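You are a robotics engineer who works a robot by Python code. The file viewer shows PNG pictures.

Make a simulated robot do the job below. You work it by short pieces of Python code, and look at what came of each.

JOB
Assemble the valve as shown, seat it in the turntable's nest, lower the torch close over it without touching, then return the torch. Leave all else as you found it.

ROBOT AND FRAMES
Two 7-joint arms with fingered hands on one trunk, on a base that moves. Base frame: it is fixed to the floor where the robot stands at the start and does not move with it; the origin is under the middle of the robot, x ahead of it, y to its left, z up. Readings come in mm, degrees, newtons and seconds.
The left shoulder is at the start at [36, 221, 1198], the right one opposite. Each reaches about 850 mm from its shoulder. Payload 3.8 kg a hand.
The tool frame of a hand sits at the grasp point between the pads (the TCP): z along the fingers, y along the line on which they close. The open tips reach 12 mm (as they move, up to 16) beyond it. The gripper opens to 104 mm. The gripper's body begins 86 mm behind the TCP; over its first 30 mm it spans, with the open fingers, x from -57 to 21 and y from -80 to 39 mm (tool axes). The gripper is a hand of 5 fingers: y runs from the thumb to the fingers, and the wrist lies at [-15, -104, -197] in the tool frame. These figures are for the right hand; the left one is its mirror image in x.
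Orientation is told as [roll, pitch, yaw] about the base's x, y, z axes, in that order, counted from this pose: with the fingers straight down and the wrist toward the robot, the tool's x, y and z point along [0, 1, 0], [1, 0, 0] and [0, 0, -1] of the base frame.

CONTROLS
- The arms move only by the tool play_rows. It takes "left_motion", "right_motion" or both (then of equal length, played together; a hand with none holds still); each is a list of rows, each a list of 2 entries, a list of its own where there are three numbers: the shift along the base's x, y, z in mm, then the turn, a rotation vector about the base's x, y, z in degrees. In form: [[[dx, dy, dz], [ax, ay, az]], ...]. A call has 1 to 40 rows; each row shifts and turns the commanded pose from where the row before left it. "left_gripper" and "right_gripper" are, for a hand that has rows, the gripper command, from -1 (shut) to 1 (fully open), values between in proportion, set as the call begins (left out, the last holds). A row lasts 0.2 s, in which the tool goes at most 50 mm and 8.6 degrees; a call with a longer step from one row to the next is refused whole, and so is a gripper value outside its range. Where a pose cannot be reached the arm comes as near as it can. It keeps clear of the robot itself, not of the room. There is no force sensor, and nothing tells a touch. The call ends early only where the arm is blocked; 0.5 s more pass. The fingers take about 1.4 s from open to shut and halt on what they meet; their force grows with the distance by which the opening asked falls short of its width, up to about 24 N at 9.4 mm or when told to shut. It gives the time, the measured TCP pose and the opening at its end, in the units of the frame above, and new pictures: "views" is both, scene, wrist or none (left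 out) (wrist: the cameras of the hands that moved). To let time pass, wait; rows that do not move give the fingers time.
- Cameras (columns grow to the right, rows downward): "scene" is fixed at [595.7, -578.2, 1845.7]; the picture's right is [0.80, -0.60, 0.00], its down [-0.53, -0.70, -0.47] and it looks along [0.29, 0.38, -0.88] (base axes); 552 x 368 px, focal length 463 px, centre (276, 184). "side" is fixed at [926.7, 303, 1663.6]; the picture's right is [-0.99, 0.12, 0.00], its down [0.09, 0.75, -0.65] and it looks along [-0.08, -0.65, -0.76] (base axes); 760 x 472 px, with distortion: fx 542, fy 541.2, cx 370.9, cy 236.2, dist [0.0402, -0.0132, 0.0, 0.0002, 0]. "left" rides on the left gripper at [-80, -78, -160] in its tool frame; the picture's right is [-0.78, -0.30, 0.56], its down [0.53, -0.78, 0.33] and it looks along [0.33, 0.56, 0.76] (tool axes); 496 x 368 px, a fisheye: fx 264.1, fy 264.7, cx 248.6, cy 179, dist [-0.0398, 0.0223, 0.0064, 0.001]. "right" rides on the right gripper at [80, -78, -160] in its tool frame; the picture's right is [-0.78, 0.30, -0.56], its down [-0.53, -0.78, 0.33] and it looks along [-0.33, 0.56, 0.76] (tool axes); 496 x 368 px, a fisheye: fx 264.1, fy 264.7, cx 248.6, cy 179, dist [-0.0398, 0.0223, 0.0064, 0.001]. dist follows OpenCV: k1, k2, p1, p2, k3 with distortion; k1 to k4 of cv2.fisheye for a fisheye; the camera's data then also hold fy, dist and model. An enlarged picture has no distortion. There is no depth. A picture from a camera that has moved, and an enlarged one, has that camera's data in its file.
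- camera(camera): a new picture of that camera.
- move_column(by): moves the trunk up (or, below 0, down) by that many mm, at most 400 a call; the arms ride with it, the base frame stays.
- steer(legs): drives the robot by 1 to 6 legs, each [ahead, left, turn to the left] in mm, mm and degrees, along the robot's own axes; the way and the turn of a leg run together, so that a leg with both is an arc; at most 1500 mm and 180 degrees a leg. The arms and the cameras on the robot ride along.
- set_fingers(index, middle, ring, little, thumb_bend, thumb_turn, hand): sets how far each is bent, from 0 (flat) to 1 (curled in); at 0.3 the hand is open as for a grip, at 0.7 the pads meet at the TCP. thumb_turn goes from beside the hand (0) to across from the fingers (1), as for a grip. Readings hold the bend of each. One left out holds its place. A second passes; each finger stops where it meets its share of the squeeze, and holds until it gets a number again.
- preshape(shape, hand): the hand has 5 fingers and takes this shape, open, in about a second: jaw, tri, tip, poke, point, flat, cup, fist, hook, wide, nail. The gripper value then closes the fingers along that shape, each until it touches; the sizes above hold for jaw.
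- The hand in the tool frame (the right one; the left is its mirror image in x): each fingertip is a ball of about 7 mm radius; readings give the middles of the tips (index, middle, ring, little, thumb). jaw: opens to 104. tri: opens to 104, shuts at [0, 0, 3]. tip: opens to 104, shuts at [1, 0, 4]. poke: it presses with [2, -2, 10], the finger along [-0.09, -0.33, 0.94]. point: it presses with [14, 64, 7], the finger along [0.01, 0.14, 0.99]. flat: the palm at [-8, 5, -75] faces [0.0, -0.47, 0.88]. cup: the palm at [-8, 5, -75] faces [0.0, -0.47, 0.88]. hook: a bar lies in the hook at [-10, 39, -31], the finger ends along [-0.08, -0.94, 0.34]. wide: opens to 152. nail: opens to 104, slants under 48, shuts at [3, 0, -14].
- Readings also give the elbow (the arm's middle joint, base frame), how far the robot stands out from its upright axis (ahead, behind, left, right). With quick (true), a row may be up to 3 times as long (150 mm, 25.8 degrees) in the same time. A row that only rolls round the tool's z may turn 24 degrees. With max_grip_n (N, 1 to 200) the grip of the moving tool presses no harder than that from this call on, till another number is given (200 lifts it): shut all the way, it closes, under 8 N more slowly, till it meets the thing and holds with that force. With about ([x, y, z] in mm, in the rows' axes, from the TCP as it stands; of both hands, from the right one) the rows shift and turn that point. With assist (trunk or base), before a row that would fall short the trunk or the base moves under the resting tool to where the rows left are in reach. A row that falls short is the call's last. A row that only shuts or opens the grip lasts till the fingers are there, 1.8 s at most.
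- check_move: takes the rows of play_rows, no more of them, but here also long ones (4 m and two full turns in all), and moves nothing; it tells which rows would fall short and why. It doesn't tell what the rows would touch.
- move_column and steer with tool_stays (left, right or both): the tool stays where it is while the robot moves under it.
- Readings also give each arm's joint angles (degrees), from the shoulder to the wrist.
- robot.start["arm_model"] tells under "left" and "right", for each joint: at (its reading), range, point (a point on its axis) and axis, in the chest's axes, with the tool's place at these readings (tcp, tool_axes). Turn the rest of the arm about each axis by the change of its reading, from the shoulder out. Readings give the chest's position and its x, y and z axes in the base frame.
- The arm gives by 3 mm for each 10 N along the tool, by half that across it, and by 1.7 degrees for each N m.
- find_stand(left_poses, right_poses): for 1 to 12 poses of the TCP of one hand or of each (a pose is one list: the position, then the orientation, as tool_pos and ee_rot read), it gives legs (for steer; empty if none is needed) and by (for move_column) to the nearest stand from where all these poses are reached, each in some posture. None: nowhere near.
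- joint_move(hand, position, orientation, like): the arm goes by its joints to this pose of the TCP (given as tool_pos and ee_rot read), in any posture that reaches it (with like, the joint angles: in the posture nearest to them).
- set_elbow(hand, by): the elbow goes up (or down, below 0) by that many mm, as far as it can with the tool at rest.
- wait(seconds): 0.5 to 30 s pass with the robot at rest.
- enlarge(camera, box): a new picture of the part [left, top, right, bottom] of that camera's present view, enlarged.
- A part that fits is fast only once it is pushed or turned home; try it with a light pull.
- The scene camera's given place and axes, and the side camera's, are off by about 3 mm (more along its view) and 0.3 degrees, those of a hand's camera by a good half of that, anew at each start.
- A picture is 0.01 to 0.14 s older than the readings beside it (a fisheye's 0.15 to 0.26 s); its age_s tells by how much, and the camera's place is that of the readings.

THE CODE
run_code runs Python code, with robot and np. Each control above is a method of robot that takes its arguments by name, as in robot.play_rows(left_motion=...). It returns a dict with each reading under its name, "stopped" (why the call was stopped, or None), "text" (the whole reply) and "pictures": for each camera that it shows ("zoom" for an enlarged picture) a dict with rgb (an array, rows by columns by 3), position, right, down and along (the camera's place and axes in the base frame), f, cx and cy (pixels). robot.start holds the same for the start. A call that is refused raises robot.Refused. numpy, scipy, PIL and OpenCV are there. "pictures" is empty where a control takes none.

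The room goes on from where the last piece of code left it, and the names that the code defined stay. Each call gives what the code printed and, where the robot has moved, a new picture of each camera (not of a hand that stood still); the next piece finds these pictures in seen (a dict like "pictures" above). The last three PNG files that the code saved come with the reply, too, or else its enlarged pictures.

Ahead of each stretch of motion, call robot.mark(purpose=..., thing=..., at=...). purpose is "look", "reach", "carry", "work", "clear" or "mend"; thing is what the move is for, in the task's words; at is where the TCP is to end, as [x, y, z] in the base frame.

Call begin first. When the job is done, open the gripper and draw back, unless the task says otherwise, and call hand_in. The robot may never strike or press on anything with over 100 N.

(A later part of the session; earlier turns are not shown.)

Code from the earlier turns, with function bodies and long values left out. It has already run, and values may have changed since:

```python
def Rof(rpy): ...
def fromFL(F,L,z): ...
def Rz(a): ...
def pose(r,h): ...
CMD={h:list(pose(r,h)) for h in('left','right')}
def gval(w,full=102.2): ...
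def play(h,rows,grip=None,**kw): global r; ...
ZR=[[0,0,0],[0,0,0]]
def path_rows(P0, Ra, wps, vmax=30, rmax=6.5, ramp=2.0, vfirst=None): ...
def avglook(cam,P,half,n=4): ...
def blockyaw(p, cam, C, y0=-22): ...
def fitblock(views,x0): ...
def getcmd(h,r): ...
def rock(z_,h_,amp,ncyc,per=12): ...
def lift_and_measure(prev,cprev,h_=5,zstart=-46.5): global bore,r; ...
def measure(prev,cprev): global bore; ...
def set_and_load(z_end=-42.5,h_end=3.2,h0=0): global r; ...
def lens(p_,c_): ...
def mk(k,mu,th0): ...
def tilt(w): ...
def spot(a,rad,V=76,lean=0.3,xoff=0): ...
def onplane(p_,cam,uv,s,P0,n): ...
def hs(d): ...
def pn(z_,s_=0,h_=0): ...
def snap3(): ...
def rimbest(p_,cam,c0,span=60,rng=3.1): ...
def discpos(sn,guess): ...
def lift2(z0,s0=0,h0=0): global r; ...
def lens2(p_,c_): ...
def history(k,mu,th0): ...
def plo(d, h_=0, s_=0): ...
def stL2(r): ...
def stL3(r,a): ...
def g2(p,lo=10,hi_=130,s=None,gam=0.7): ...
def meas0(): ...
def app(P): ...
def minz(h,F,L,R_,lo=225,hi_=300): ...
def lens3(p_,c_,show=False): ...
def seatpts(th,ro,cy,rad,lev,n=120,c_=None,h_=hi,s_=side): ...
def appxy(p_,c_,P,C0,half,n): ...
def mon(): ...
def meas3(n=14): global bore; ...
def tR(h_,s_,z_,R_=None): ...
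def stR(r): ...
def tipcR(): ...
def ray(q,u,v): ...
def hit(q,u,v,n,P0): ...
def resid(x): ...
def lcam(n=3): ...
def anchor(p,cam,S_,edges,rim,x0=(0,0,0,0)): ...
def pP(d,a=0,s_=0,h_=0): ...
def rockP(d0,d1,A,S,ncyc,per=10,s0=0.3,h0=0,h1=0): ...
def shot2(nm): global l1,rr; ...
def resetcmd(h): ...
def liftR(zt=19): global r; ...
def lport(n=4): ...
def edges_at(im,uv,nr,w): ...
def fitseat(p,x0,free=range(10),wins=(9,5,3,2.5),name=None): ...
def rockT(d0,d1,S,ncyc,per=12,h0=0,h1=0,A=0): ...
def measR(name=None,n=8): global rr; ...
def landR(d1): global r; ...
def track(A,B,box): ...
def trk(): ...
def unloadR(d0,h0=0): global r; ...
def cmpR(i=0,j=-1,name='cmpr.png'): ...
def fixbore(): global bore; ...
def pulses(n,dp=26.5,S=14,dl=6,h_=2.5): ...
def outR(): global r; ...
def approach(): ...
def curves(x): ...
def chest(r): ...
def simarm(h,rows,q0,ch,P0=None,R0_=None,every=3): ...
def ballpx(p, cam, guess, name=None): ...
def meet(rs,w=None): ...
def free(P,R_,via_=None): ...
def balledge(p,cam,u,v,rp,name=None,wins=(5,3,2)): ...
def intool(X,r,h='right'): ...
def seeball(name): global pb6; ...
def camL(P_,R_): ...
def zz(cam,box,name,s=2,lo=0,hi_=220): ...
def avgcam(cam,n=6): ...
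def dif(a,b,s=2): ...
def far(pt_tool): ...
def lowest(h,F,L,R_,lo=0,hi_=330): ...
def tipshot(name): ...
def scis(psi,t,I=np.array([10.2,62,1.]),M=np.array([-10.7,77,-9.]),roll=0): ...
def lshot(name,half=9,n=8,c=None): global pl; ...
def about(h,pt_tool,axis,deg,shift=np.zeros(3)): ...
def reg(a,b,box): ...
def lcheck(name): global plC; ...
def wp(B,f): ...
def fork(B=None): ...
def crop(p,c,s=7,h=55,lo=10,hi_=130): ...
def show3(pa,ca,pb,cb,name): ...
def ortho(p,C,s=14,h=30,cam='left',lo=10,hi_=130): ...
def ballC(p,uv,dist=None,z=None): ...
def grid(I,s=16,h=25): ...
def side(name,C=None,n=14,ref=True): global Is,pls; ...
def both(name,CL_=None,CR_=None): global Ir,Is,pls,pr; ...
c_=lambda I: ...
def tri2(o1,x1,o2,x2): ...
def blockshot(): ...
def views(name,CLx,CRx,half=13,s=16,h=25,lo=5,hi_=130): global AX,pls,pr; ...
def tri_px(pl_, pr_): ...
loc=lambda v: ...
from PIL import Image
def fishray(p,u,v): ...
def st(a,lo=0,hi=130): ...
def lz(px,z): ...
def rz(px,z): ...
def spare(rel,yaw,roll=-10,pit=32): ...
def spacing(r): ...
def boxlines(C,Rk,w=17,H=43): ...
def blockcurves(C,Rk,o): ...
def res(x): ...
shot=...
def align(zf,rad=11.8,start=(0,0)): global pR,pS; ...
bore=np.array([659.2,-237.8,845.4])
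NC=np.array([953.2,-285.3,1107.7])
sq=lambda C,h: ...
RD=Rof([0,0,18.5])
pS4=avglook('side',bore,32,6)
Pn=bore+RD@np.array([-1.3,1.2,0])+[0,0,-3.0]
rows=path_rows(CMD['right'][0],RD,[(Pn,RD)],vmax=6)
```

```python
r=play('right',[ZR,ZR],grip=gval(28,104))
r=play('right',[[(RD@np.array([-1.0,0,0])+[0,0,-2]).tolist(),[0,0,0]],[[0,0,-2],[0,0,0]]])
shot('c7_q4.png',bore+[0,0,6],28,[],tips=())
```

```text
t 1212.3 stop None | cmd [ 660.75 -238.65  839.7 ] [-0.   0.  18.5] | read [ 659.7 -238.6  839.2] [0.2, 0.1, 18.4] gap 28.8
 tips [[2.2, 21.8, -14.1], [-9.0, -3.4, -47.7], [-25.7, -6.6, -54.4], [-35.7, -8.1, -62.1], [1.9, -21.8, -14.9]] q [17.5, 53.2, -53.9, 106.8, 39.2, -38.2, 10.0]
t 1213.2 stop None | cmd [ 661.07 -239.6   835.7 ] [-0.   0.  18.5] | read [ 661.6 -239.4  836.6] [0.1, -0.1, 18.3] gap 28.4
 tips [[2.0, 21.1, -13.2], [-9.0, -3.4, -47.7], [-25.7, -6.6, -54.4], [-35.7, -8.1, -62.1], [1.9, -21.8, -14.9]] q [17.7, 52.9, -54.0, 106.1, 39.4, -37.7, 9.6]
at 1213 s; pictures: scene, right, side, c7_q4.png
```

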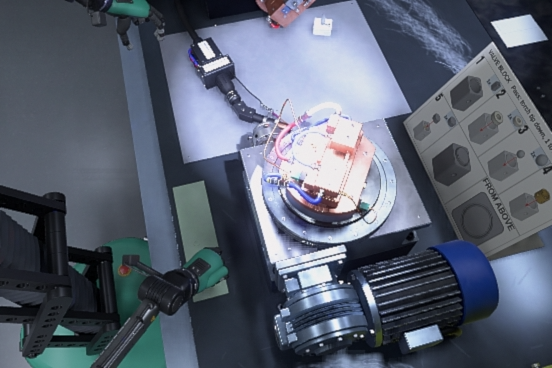

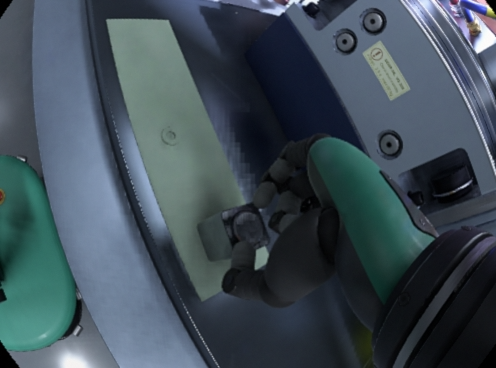

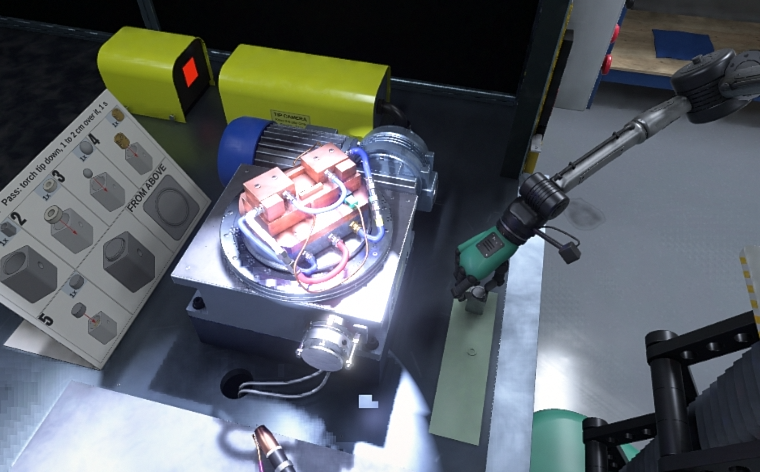

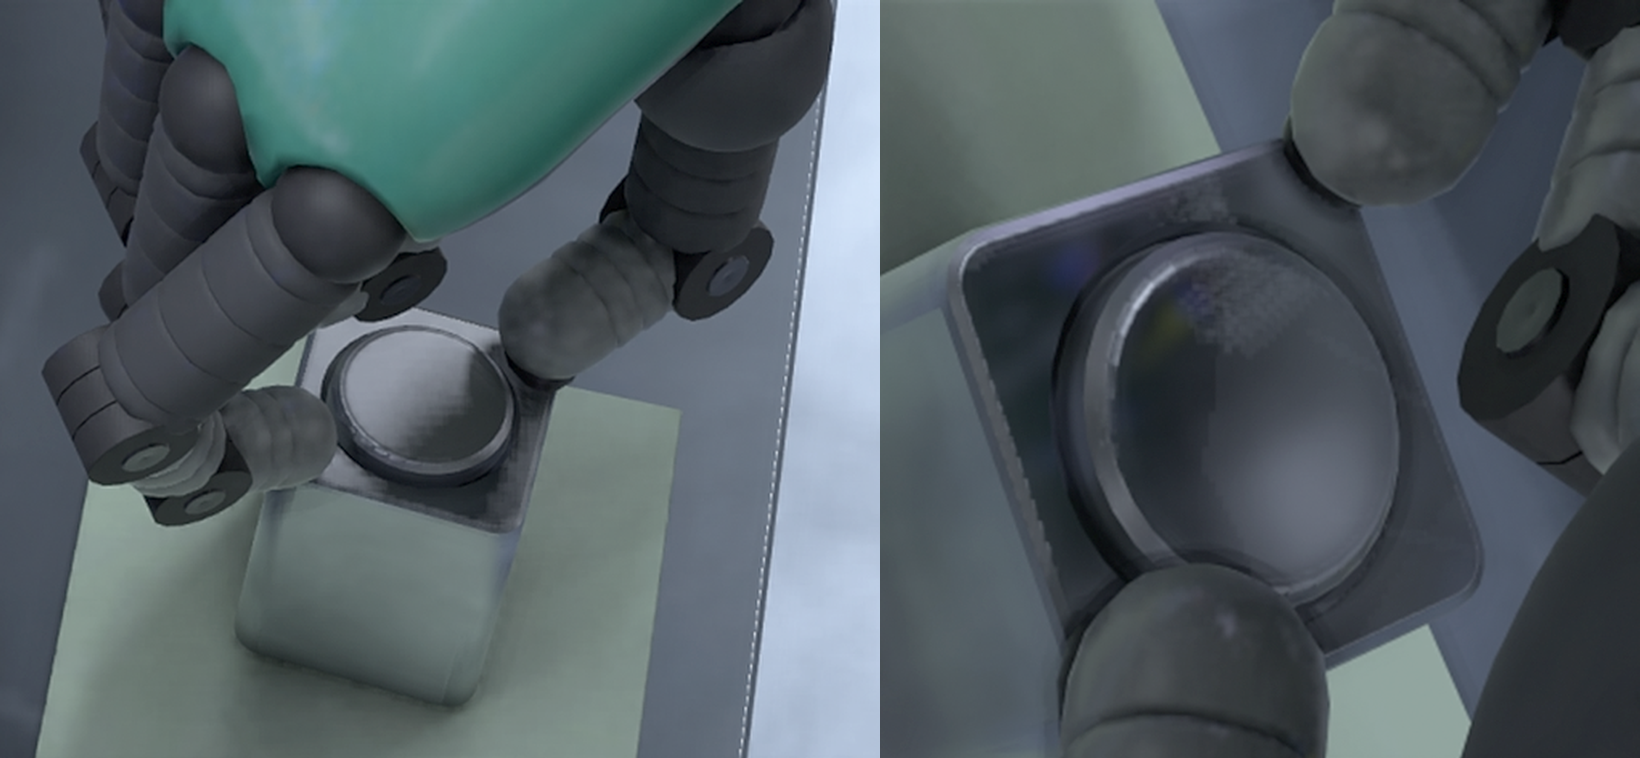

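```python
r=play('right',[[[0,0,-0.8],[0,0,0]],ZR,ZR,ZR],grip=gval(10,104))
shot('c7_q5.png',bore+[0,0,6],28,[],tips=())
```

```text
t 1214.5 stop None | cmd [ 661.07 -239.6   834.9 ] [-0.   0.  18.5] | read [ 661.9 -240.1  837.5] [-0.2, 0.0, 18.4] gap 18.0
 tips [[4.3, 15.8, -13.5], [-9.5, -3.9, -52.4], [-24.8, -7.3, -60.7], [-35.9, -7.7, -66.2], [2.7, -17.9, -15.1]] q [17.7, 52.8, -53.9, 106.3, 39.0, -38.1, 9.8]
at 1215 s; pictures: scene, right, side, c7_q5.png
```

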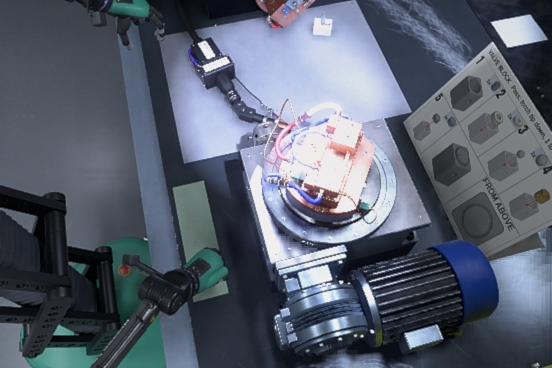

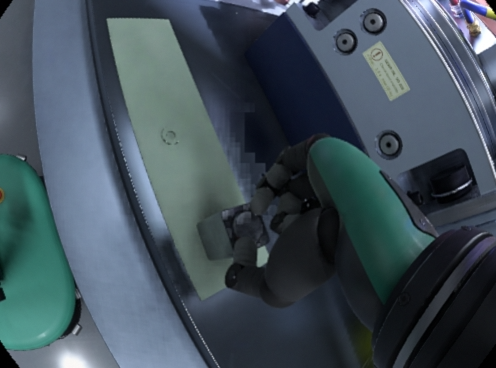

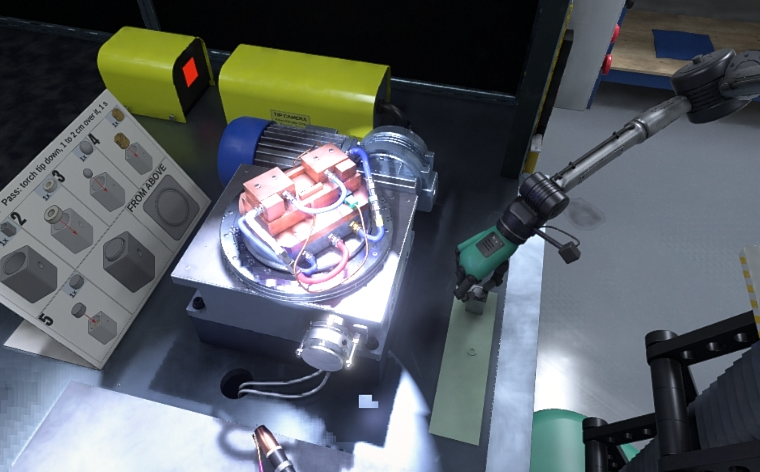

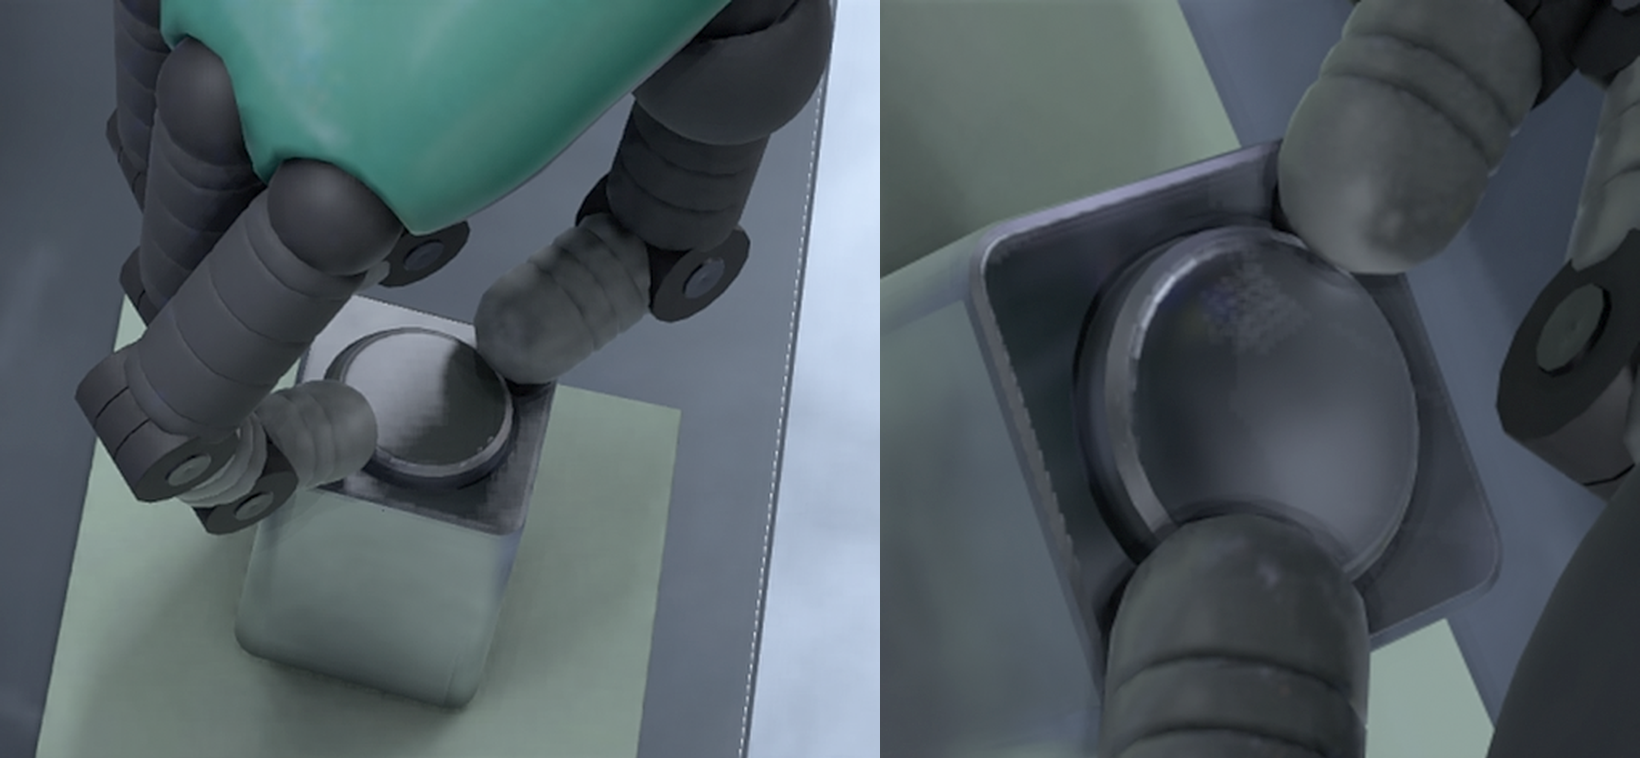

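```python
r=play('right',[[[0,0,1.5],[0,0,0]]]*4)
shot('c7_q6.png',bore+[0,0,6],28,[],tips=())
```

```text
t 1215.9 stop None | cmd [ 661.07 -239.6   840.9 ] [-0.   0.  18.5] | read [ 661.  -240.6  838.3] [-0.1, 0.3, 18.4] gap 16.2
 tips [[4.5, 15.3, -13.0], [-8.9, -2.5, -58.6], [-25.7, -4.9, -65.2], [-37.3, -6.1, -69.7], [4.7, -18.3, -13.1]] q [17.6, 53.1, -53.8, 106.8, 39.0, -38.5, 10.0]
at 1216 s; pictures: scene, side, c7_q6.png
```

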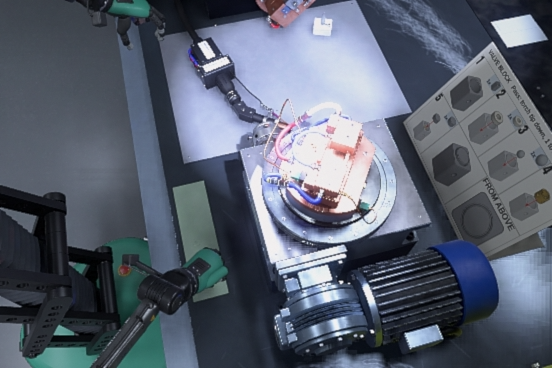

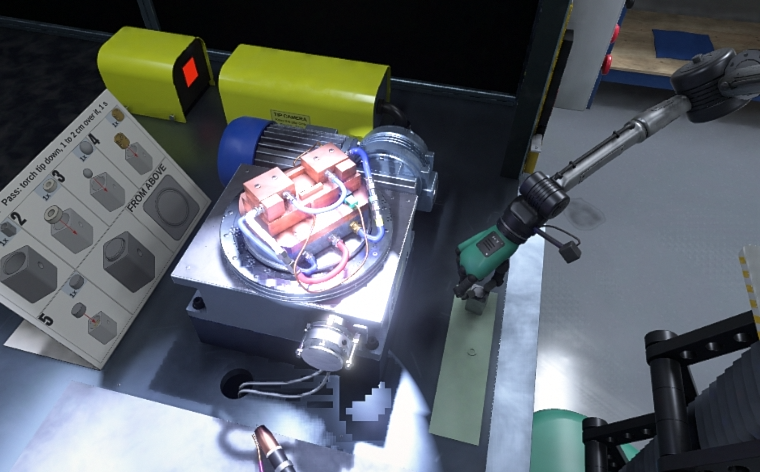

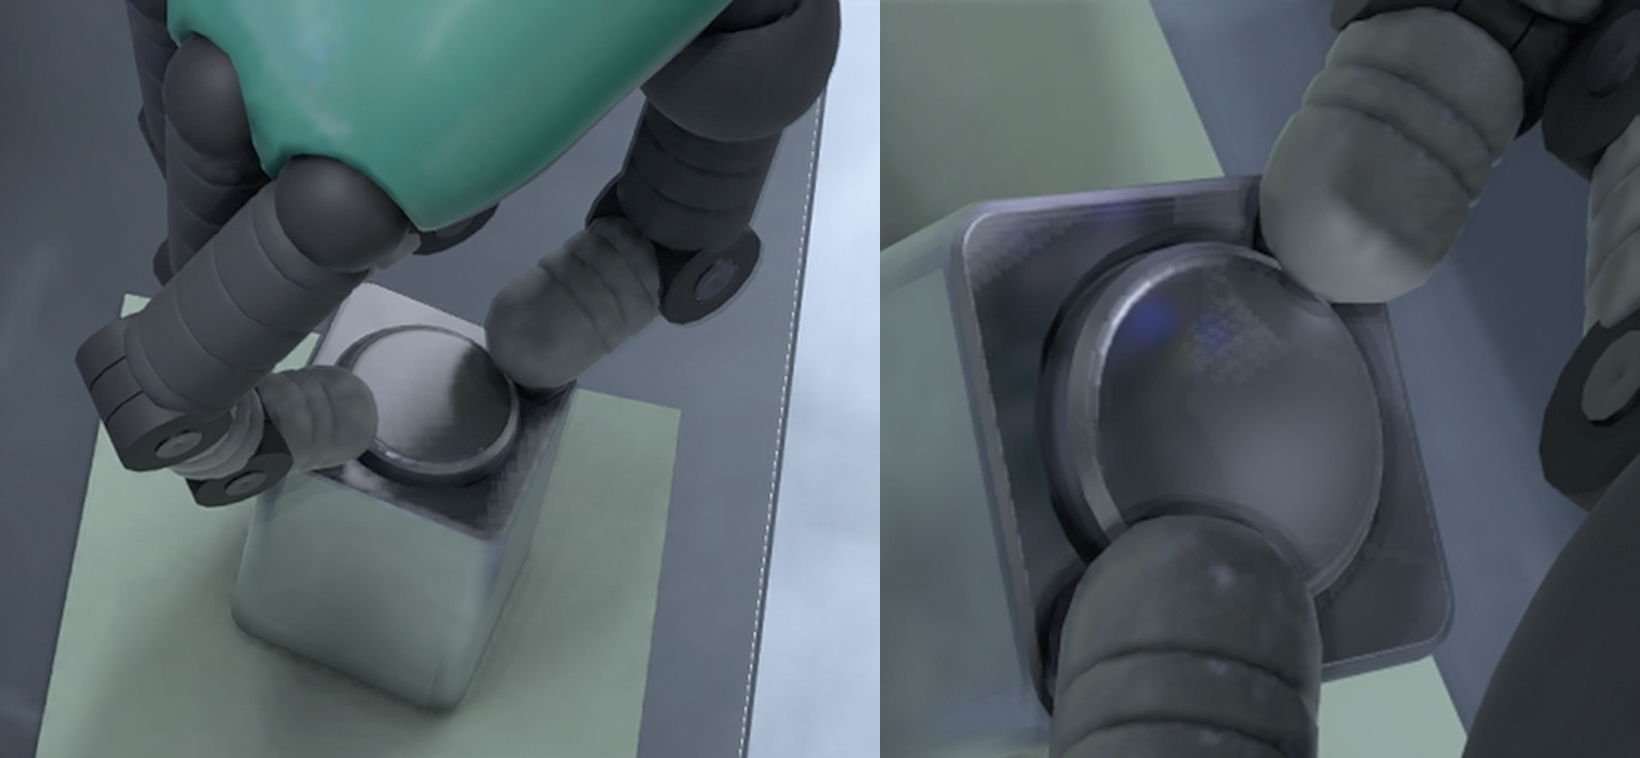

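```python
pS5=avglook('side',bore+[0,0,-12],42,6)
I5=ortho(pS5,bore+[0,0,-12],s=11,h=36,cam='side',lo=0,hi_=200)[0]
I4=ortho(pS4,bore+[0,0,-12],s=11,h=36,cam='side',lo=0,hi_=200)[0]
Image.fromarray(np.hstack([I4,I5])).save('c7_q7.png'); print(r['right_tool_pos'])
```

```text
[661.0, -240.6, 838.3]
at 1216 s; pictures: c7_q7.png
```

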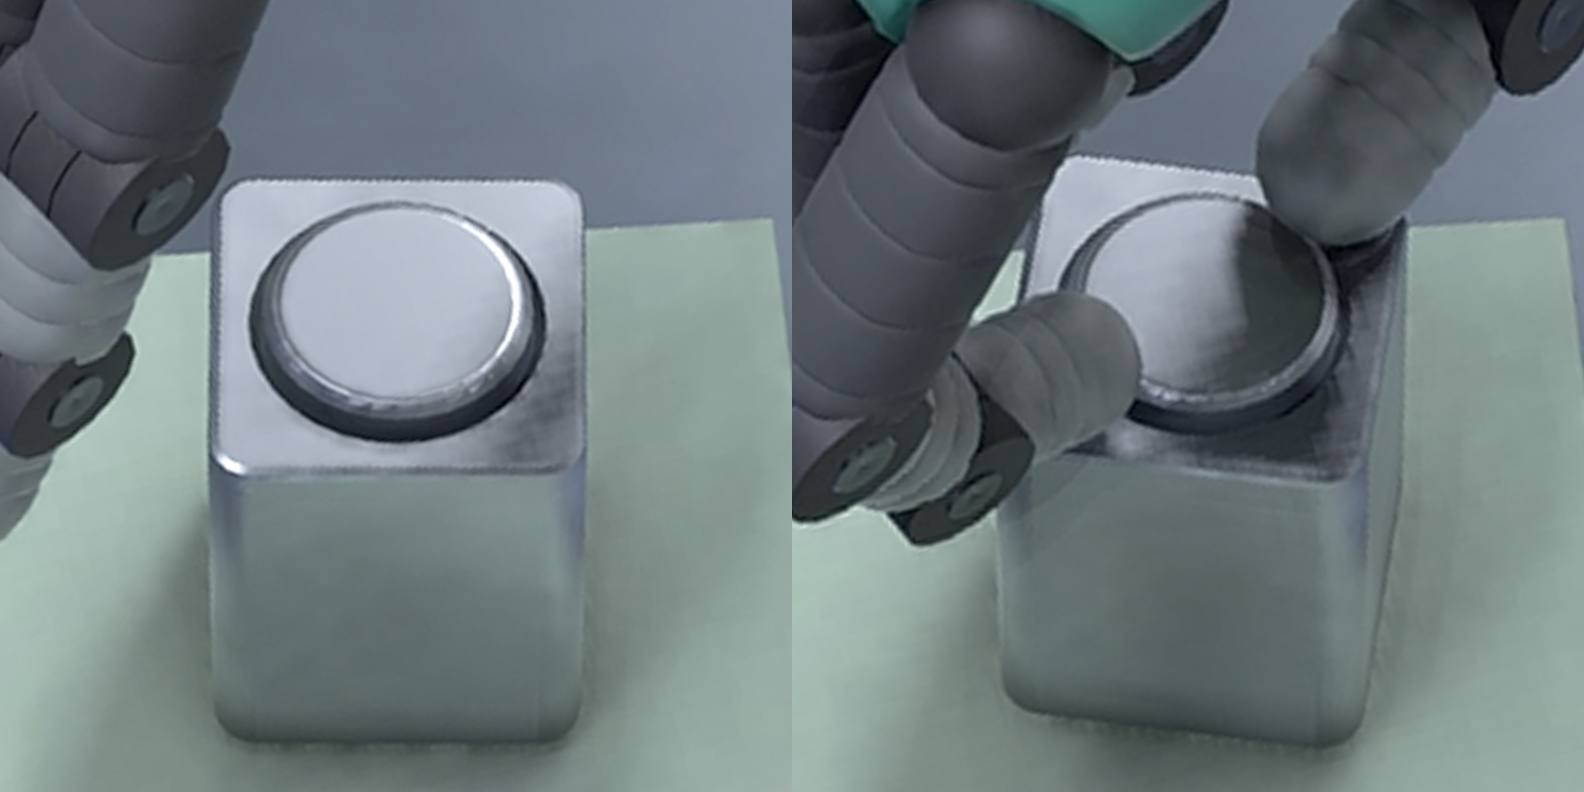

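```python
r=play('right',[[[0,0,-1.8],[0,0,0]],[[0,0,-1.7],[0,0,0]]])
robot.mark(purpose="reach",thing="assembled valve",at=[659,-238,836])
r=play('right',[ZR,ZR,[[0,0,3],[0,0,0]]],grip=gval(36,104))
rows=path_rows(CMD['right'][0],RD,[(CMD['right'][0]+[0,0,10],RD),(bore+[0,0,28],Rof([0,0,-33]))],vmax=12,rmax=7.5)
r=play('right',rows)
r=robot.preshape(shape='tri',hand='right'); print(r['right_fingertips'],r['right_finger_gap'])
shot('c7_r1.png',bore+[0,0,0],40,boxlines(bore,Rz(-35))[:3],tips=())
```

```text
t 1217.1 stop None | cmd [ 661.07 -239.6   837.4 ] [-0.   0.  18.5] | read [ 661.4 -240.4  837.8] [-0.1, 0.2, 18.3] gap 16.5
 tips [[2.5, 16.6, -13.5], [-8.9, -2.5, -58.6], [-23.8, -4.9, -66.2], [-37.3, -6.1, -69.7], [3.5, -18.2, -14.1]] q [17.6, 53.0, -53.8, 106.6, 38.9, -38.3, 10.0]
t 1219.0 stop None | cmd [ 661.07 -239.6   840.4 ] [-0.   0.  18.5] | read [ 661.  -239.2  839.7] [-0.1, 0.2, 18.4] gap 36.7
 tips [[2.1, 24.6, -14.0], [-8.7, -3.6, -46.7], [-24.8, -7.3, -56.3], [-35.7, -8.4, -62.0], [1.0, -25.9, -15.3]] q [17.6, 53.1, -53.8, 107.0, 38.8, -38.7, 10.2]
t 1221.4 stop None | cmd [ 659.2 -237.8  873.4] [  0.   0. -33.] | read [ 658.9 -237.3  873.4] [0.0, 0.2, -33.3] gap 35.9
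 tips [[2.1, 24.6, -14.0], [-8.7, -3.6, -46.7], [-24.8, -7.3, -56.3], [-35.7, -8.4, -62.0], [1.0, -25.9, -15.3]] q [4.3, 36.9, -41.6, 116.9, -3.2, -75.1, 63.8]
[[6.8, 56.5, 4.5], [-9.0, 55.5, 4.8], [-24.8, -7.3, -56.3], [-35.7, -8.4, -62.0], [1.1, -58.1, 1.9]] 95.7
at 1223 s; pictures: scene, right, side, c7_r1.png
```

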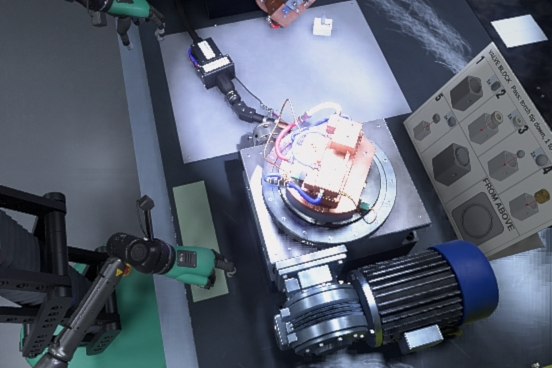

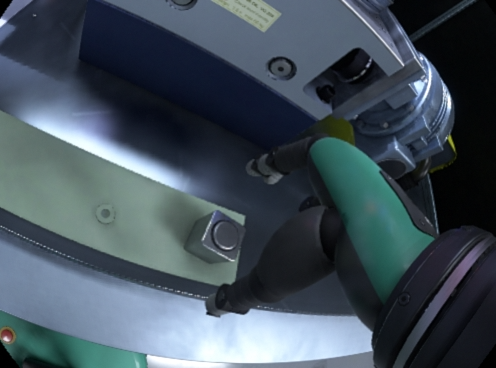

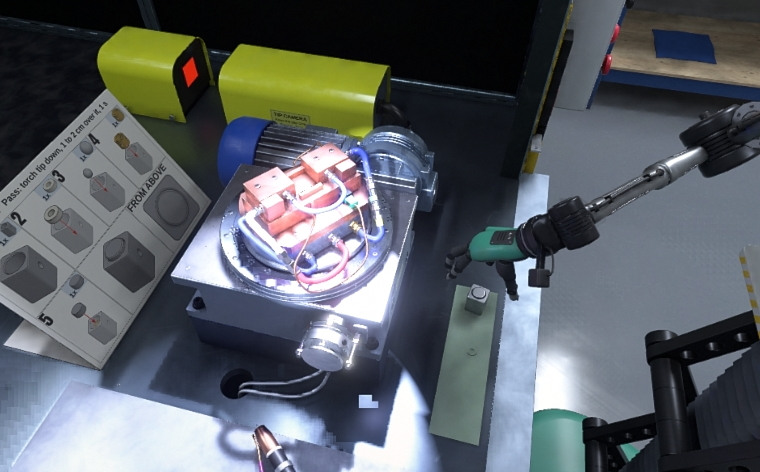

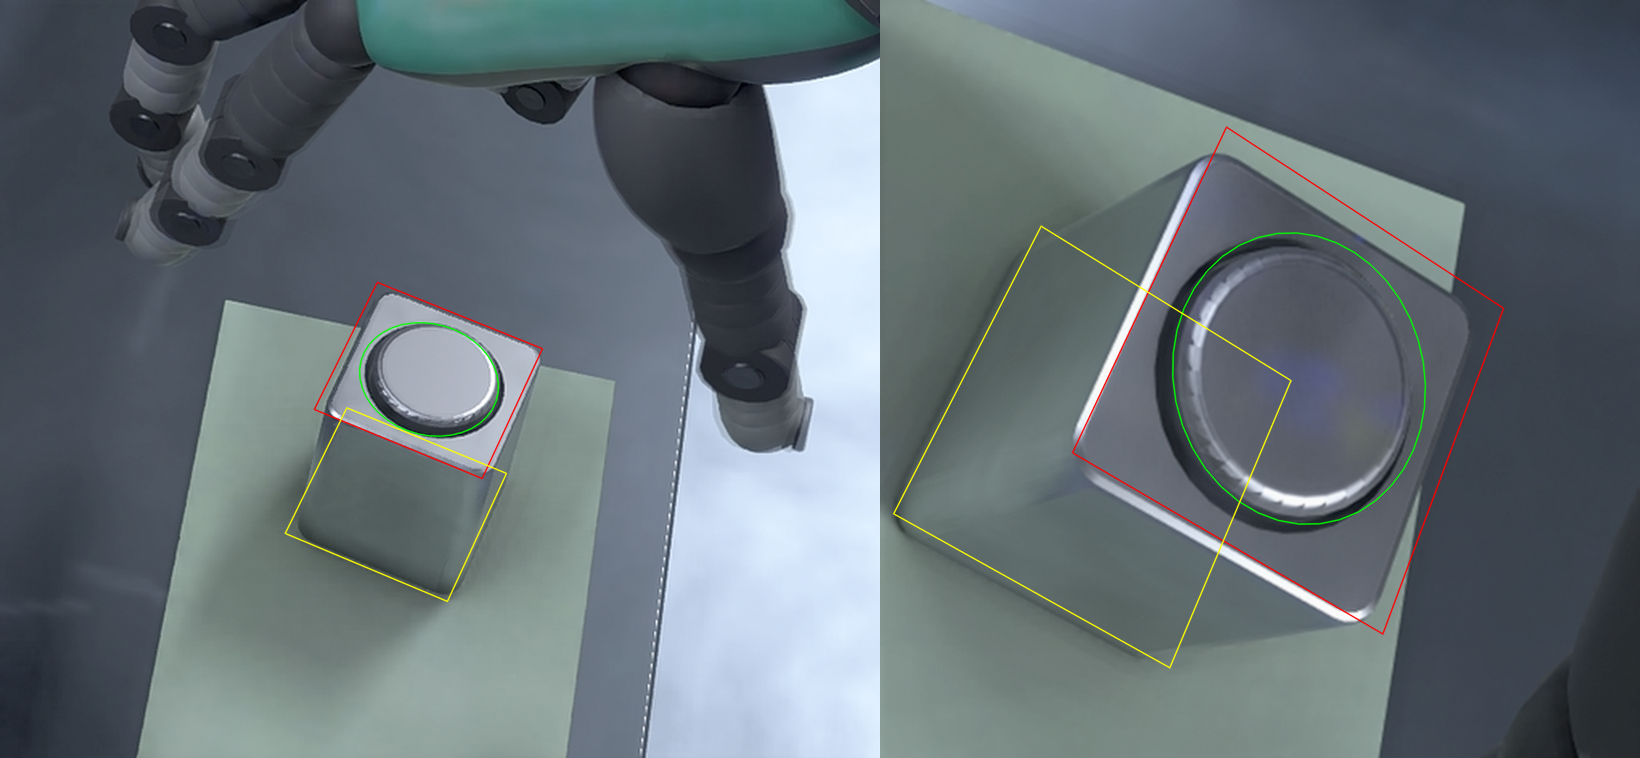

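```python
fixbore(); s1=avglook('side',bore,28,6); print(blockyaw(s1,'side',bore,-34.5))
RG=Rof([0,0,-34.5]); Pg=bore+[0,0,-6.5]
rows=path_rows(CMD['right'][0],CMD['right'][1],[(bore+[0,0,12],RG),(Pg,RG)],vmax=9)
r=play('right',rows,grip=gval(50))
shot('c7_r2.png',bore+[0,0,-8],40,boxlines(bore,Rz(-34.5))[:3])
```

```text
bore [ 658.26 -237.34  845.4 ] 0.018
[(-34.1, 652), (-34.3, 196), (-34.1, 821), (-34.2, 556)]
t 1224.5 stop None | cmd [ 658.26 -237.34  838.9 ] [  0.    0.  -34.5] | read [ 658.3 -238.   839.3] [-0.3, 0.1, -34.4] gap 51.1
 tips [[8.1, 32.6, 3.9], [-8.6, 32.6, 3.9], [-24.6, -6.6, -55.0], [-36.2, -7.1, -61.6], [0.4, -32.5, 3.1]] q [3.8, 35.5, -43.5, 111.4, -6.2, -71.0, 66.7]
at 1224 s; pictures: scene, right, side, c7_r2.png
```

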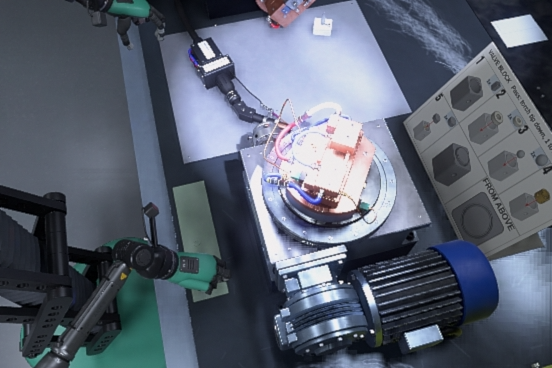

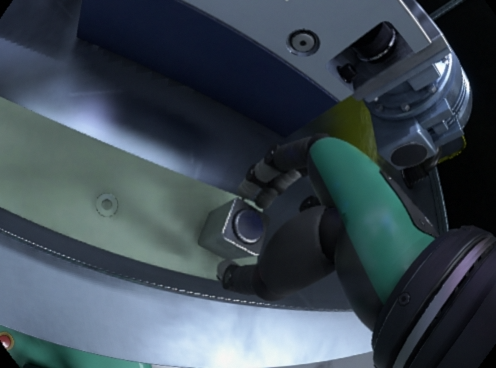

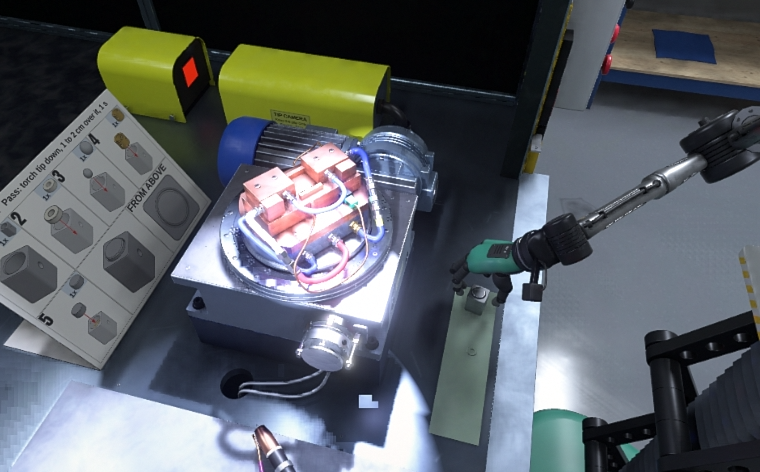

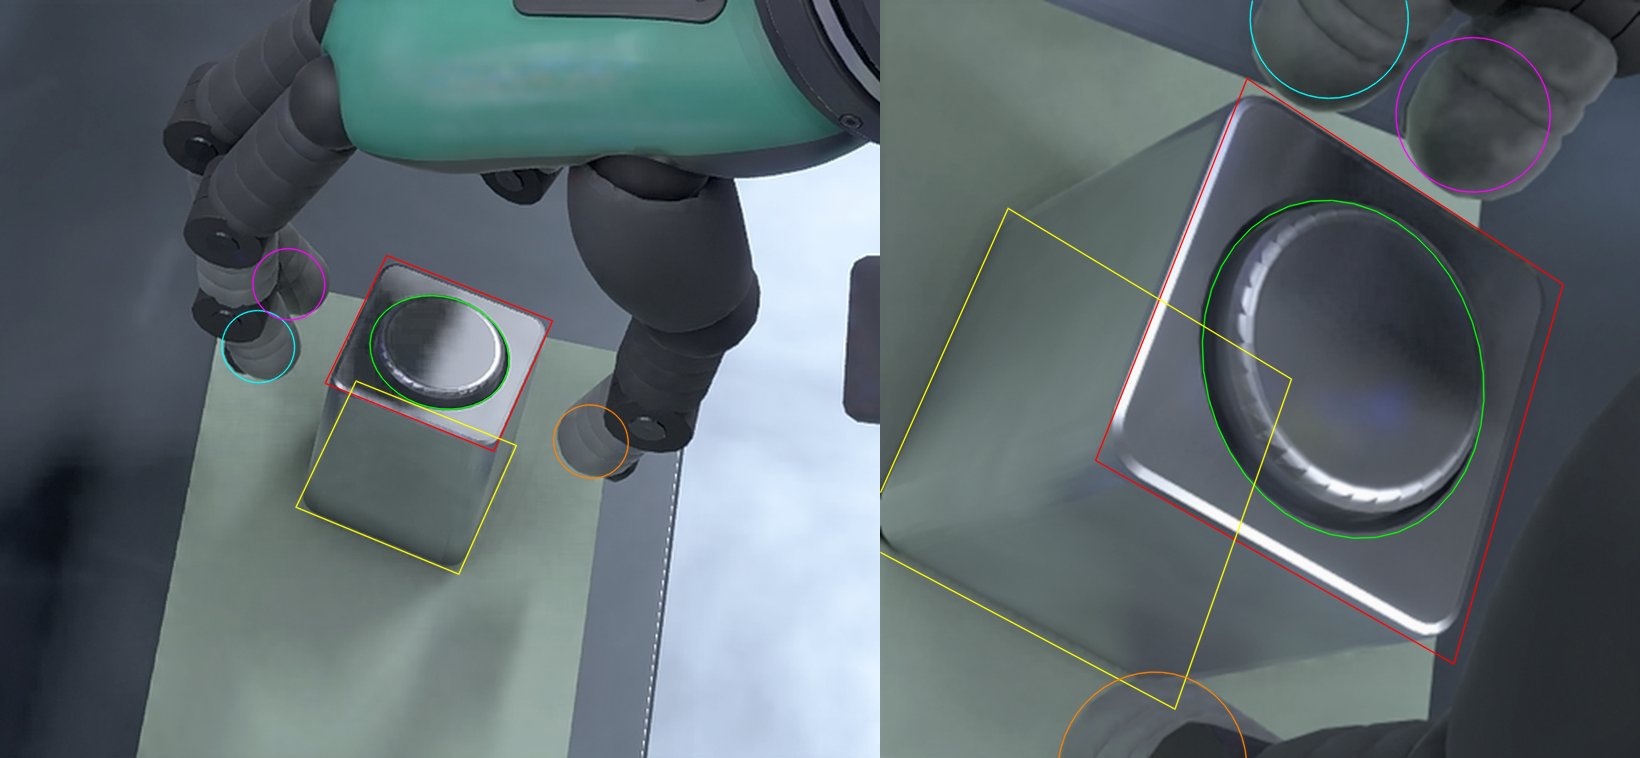

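```python
r=play('right',[ZR,ZR,ZR,ZR],grip=-1,max_grip_n=200)
robot.mark(purpose="carry",thing="assembled valve into the turntable's nest",at=[953,-285,1144])
r=play('right',[[[0,0,3],[0,0,0]],[[0,0,6],[0,0,0]],[[0,0,6],[0,0,0]]])
shot('c7_r3.png',bore+[0,0,5],40,boxlines(bore+[0,0,15],Rz(-34.3))[:3])
RN=Rof([0,0,-57.8]); P0=CMD['right'][0]
wps=[(P0+[0,0,60],Rof([0,-3,-35])),(fromFL(730,38,1070),Rof([0,-16,-40])),(fromFL(800,60,1180),Rof([0,-18,-48])),(fromFL(900,80,1208),Rof([0,-7,-55])),(np.array([953.2,-285.3,1192]),RN)]
rowsN=path_rows(P0,CMD['right'][1],wps,vmax=30,ramp=3)
print(len(rowsN)); simarm('right',rowsN,r['right_joint angles'],chest(r),every=2); print(robot.check_move(right_motion=rowsN)['text'].split('\n')[0])
```

```text
t 1226.6 stop None | cmd [ 658.26 -237.34  838.9 ] [  0.    0.  -34.5] | read [ 658.4 -238.   839.3] [-0.1, 0.1, -34.6] gap 25.7
 tips [[8.8, 20.4, 4.3], [-8.7, 20.8, 4.5], [-25.1, -6.8, -63.5], [-36.3, -7.2, -67.8], [-0.1, -21.8, 2.3]] q [3.8, 35.5, -43.5, 111.4, -6.3, -71.0, 66.8]
t 1227.6 stop None | cmd [ 658.26 -237.34  853.9 ] [  0.    0.  -34.5] | read [ 657.5 -238.6  853.7] [-0.1, 0.1, -34.4] gap 25.0
 tips [[8.8, 20.4, 4.3], [-8.7, 20.8, 4.5], [-25.2, -4.2, -65.4], [-37.1, -6.7, -70.9], [-0.1, -21.8, 2.3]] q [3.9, 36.0, -42.8, 114.0, -5.3, -73.2, 65.9]
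22
0 [699.  26. 859.] elbow [ 366. -203. 1077.] wrist [ 593.   34. 1056.] err 0.0 marg 29 [  4.  36. -43. 115.  -5. -74.  66.]
2 [699.  26. 897.] elbow [ 368. -209. 1081.] wrist [ 587.   36. 1091.] err 0.0 marg 23 [  4.  37. -41. 121.  -5. -79.  65.]
4 [702.  27. 955.] elbow [ 375. -210. 1083.] wrist [ 577.   44. 1140.] err 0.0 marg 15 [  6.  37. -40. 129.  -7. -87.  65.]
6 [ 714.   32. 1013.] elbow [ 395. -198. 1080.] wrist [ 575.   57. 1187.] err 0.0 marg 10 [ 11.  35. -40. 134. -10. -94.  62.]
8 [ 729.   38. 1068.] elbow [ 424. -178. 1078.] wrist [ 578.   71. 1229.] err 0.0 marg 9 [  17.   30.  -40.  135.  -13. -101.   59.]
10 [ 753.   46. 1123.] elbow [ 472. -140. 1084.] wrist [ 601.   89. 1282.] err 0.0 marg 5 [  27.   22.  -39.  132.  -14. -110.   54.]
12 [ 788.   56. 1171.] elbow [ 517. -102. 1105.] wrist [ 637.  110. 1327.] err 0.0 marg 0 [  37.   15.  -38.  124.  -16. -115.   50.]
14 [ 833.   68. 1195.] elbow [ 550.  -61. 1132.] wrist [ 695.  125. 1361.] err 2.0 marg 0 [  45.    6.  -34.  109.  -16. -115.   48.]
16 [ 892.   79. 1208.] elbow [ 581.  -26. 1176.] wrist [ 773.  136. 1389.] err 0.0 marg 3 [  56.   -1.  -29.   88.  -15. -112.   48.]
18 [ 948.   87. 1204.] elbow [ 601.   -4. 1225.] wrist [ 844.  140. 1395.] err 0.0 marg 11 [  66.   -6.  -26.   65.  -12. -104.   51.]
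20 [ 986.   91. 1194.] elbow [ 611.   13. 1275.] wrist [ 891.  141. 1390.] err 0.0 marg 14 [ 76.  -9. -25.  43.  -9. -95.  54.]
21 [ 991.   92. 1192.] elbow [ 612.   15. 1284.] wrist [ 897.  141. 1389.] err 0.0 marg 14 [ 77.  -9. -25.  39.  -8. -93.  54.]
every row is in reach
at 1228 s; pictures: scene, right, side, c7_r3.png
```

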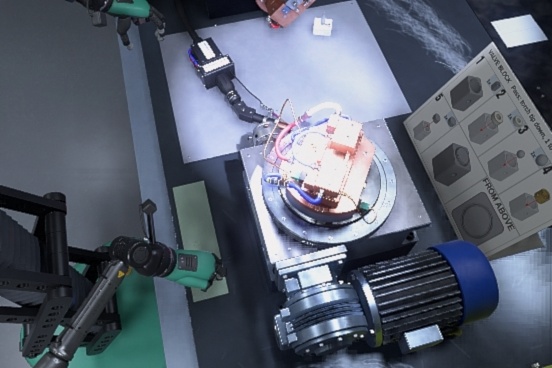

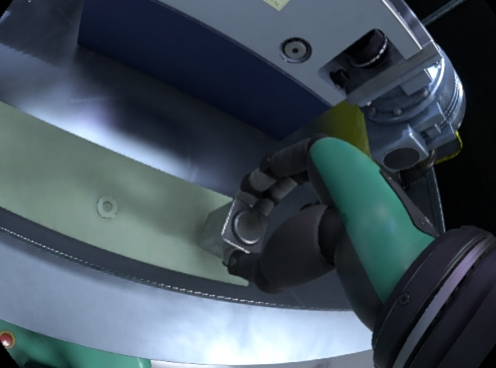

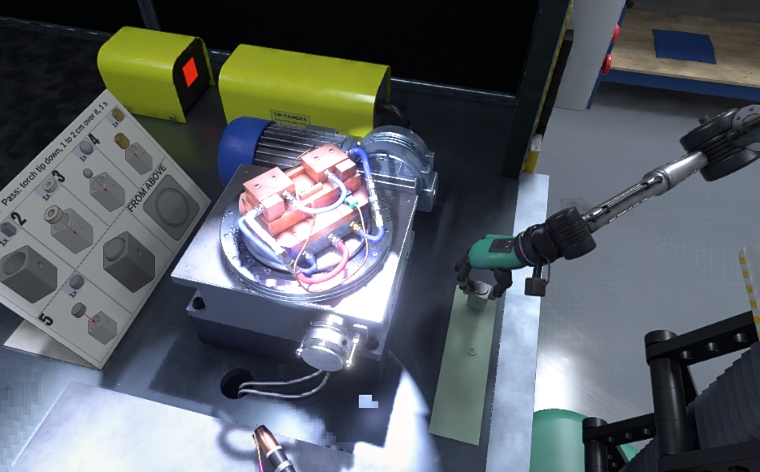

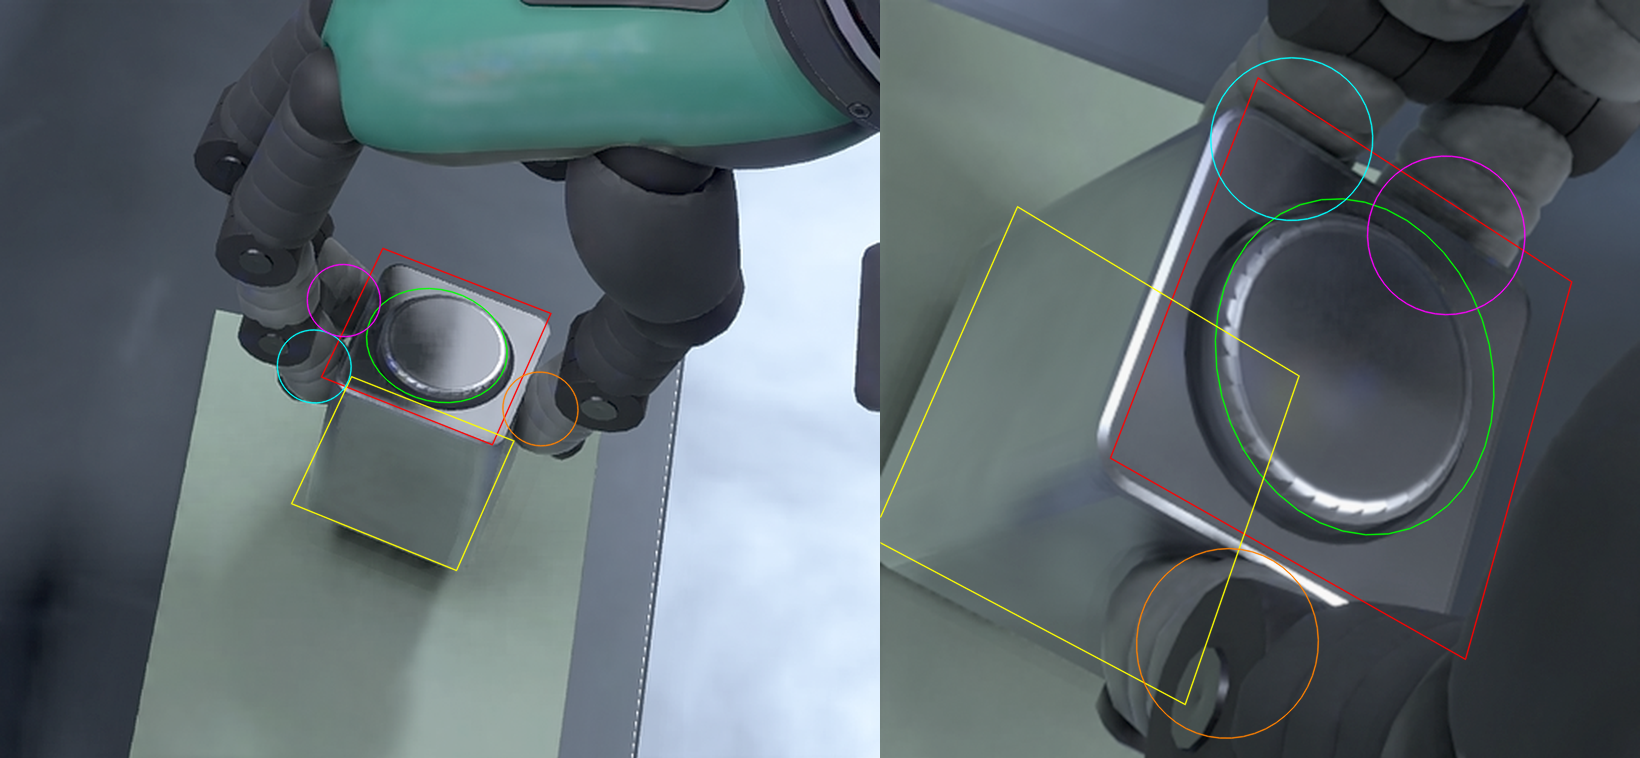

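```python
wps=[(P0+[0,0,60],Rof([0,-3,-35])),(fromFL(730,38,1070),Rof([0,-20,-40])),(fromFL(800,60,1180),Rof([0,-26,-48])),(fromFL(900,80,1206),Rof([0,-13,-55])),(np.array([953.2,-285.3,1186]),RN)]
rowsN=path_rows(P0,CMD['right'][1],wps,vmax=28,ramp=3)
print(len(rowsN)); simarm('right',rowsN,r['right_joint angles'],chest(r),every=3); t=robot.check_move(right_motion=rowsN)['text'].split('\n')[0]; print(t)
if t.startswith('every'):
    r=play('right',rowsN)
    P_,R_=pose(r,'right')
    shot('c7_s1.png',NC+[0,0,40],60,boxlines(CMD['right'][0]+[0,0,5],Rz(-57.8))[:3]+[sq(NC,20)],tips=())
```

```text
23
0 [699.  26. 859.] elbow [ 366. -203. 1077.] wrist [ 593.   34. 1055.] err 0.0 marg 29 [  4.  36. -43. 115.  -5. -74.  66.]
3 [699.  26. 923.] elbow [ 369. -211. 1082.] wrist [ 581.   39. 1112.] err 0.0 marg 19 [  5.  38. -41. 125.  -6. -82.  65.]
6 [ 712.   31. 1005.] elbow [ 387. -202. 1080.] wrist [ 568.   57. 1175.] err 0.0 marg 11 [  9.  36. -41. 133. -13. -92.  64.]
9 [ 735.   40. 1083.] elbow [ 426. -171. 1075.] wrist [ 572.   80. 1231.] err 0.0 marg 8 [  17.   29.  -42.  136.  -19. -101.   59.]
12 [ 777.   53. 1160.] elbow [ 490. -114. 1087.] wrist [ 609.  111. 1296.] err 0.0 marg 5 [  31.   17.  -40.  128.  -24. -110.   51.]
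15 [ 841.   69. 1196.] elbow [ 541.  -53. 1121.] wrist [ 689.  137. 1346.] err 0.0 marg 4 [  42.    5.  -35.  110.  -24. -111.   47.]
18 [ 924.   84. 1205.] elbow [ 585.   -6. 1187.] wrist [ 803.  147. 1382.] err 0.0 marg 9 [  58.   -5.  -27.   79.  -20. -106.   48.]
21 [ 986.   91. 1188.] elbow [ 608.   18. 1268.] wrist [ 891.  141. 1384.] err 0.0 marg 13 [ 74. -10. -21.  44. -13. -94.  52.]
22 [ 991.   92. 1186.] elbow [ 610.   20. 1278.] wrist [ 897.  141. 1383.] err 0.0 marg 12 [ 76. -11. -22.  40. -12. -93.  53.]
every row is in reach
t 1232.6 stop None | cmd [ 953.2 -285.3 1186. ] [ -0.    0.  -57.8] | read [ 952.5 -285.7 1185.6] [-0.3, 0.2, -58.1] gap 24.4
 tips [[8.8, 20.4, 4.3], [-8.7, 20.8, 4.5], [-25.2, -4.2, -65.4], [-37.1, -6.7, -70.9], [1.0, -22.5, 3.3]] q [79.1, -5.4, -36.3, 39.9, 4.0, -93.5, 58.1]
at 1233 s; pictures: scene, right, side, c7_s1.png
```

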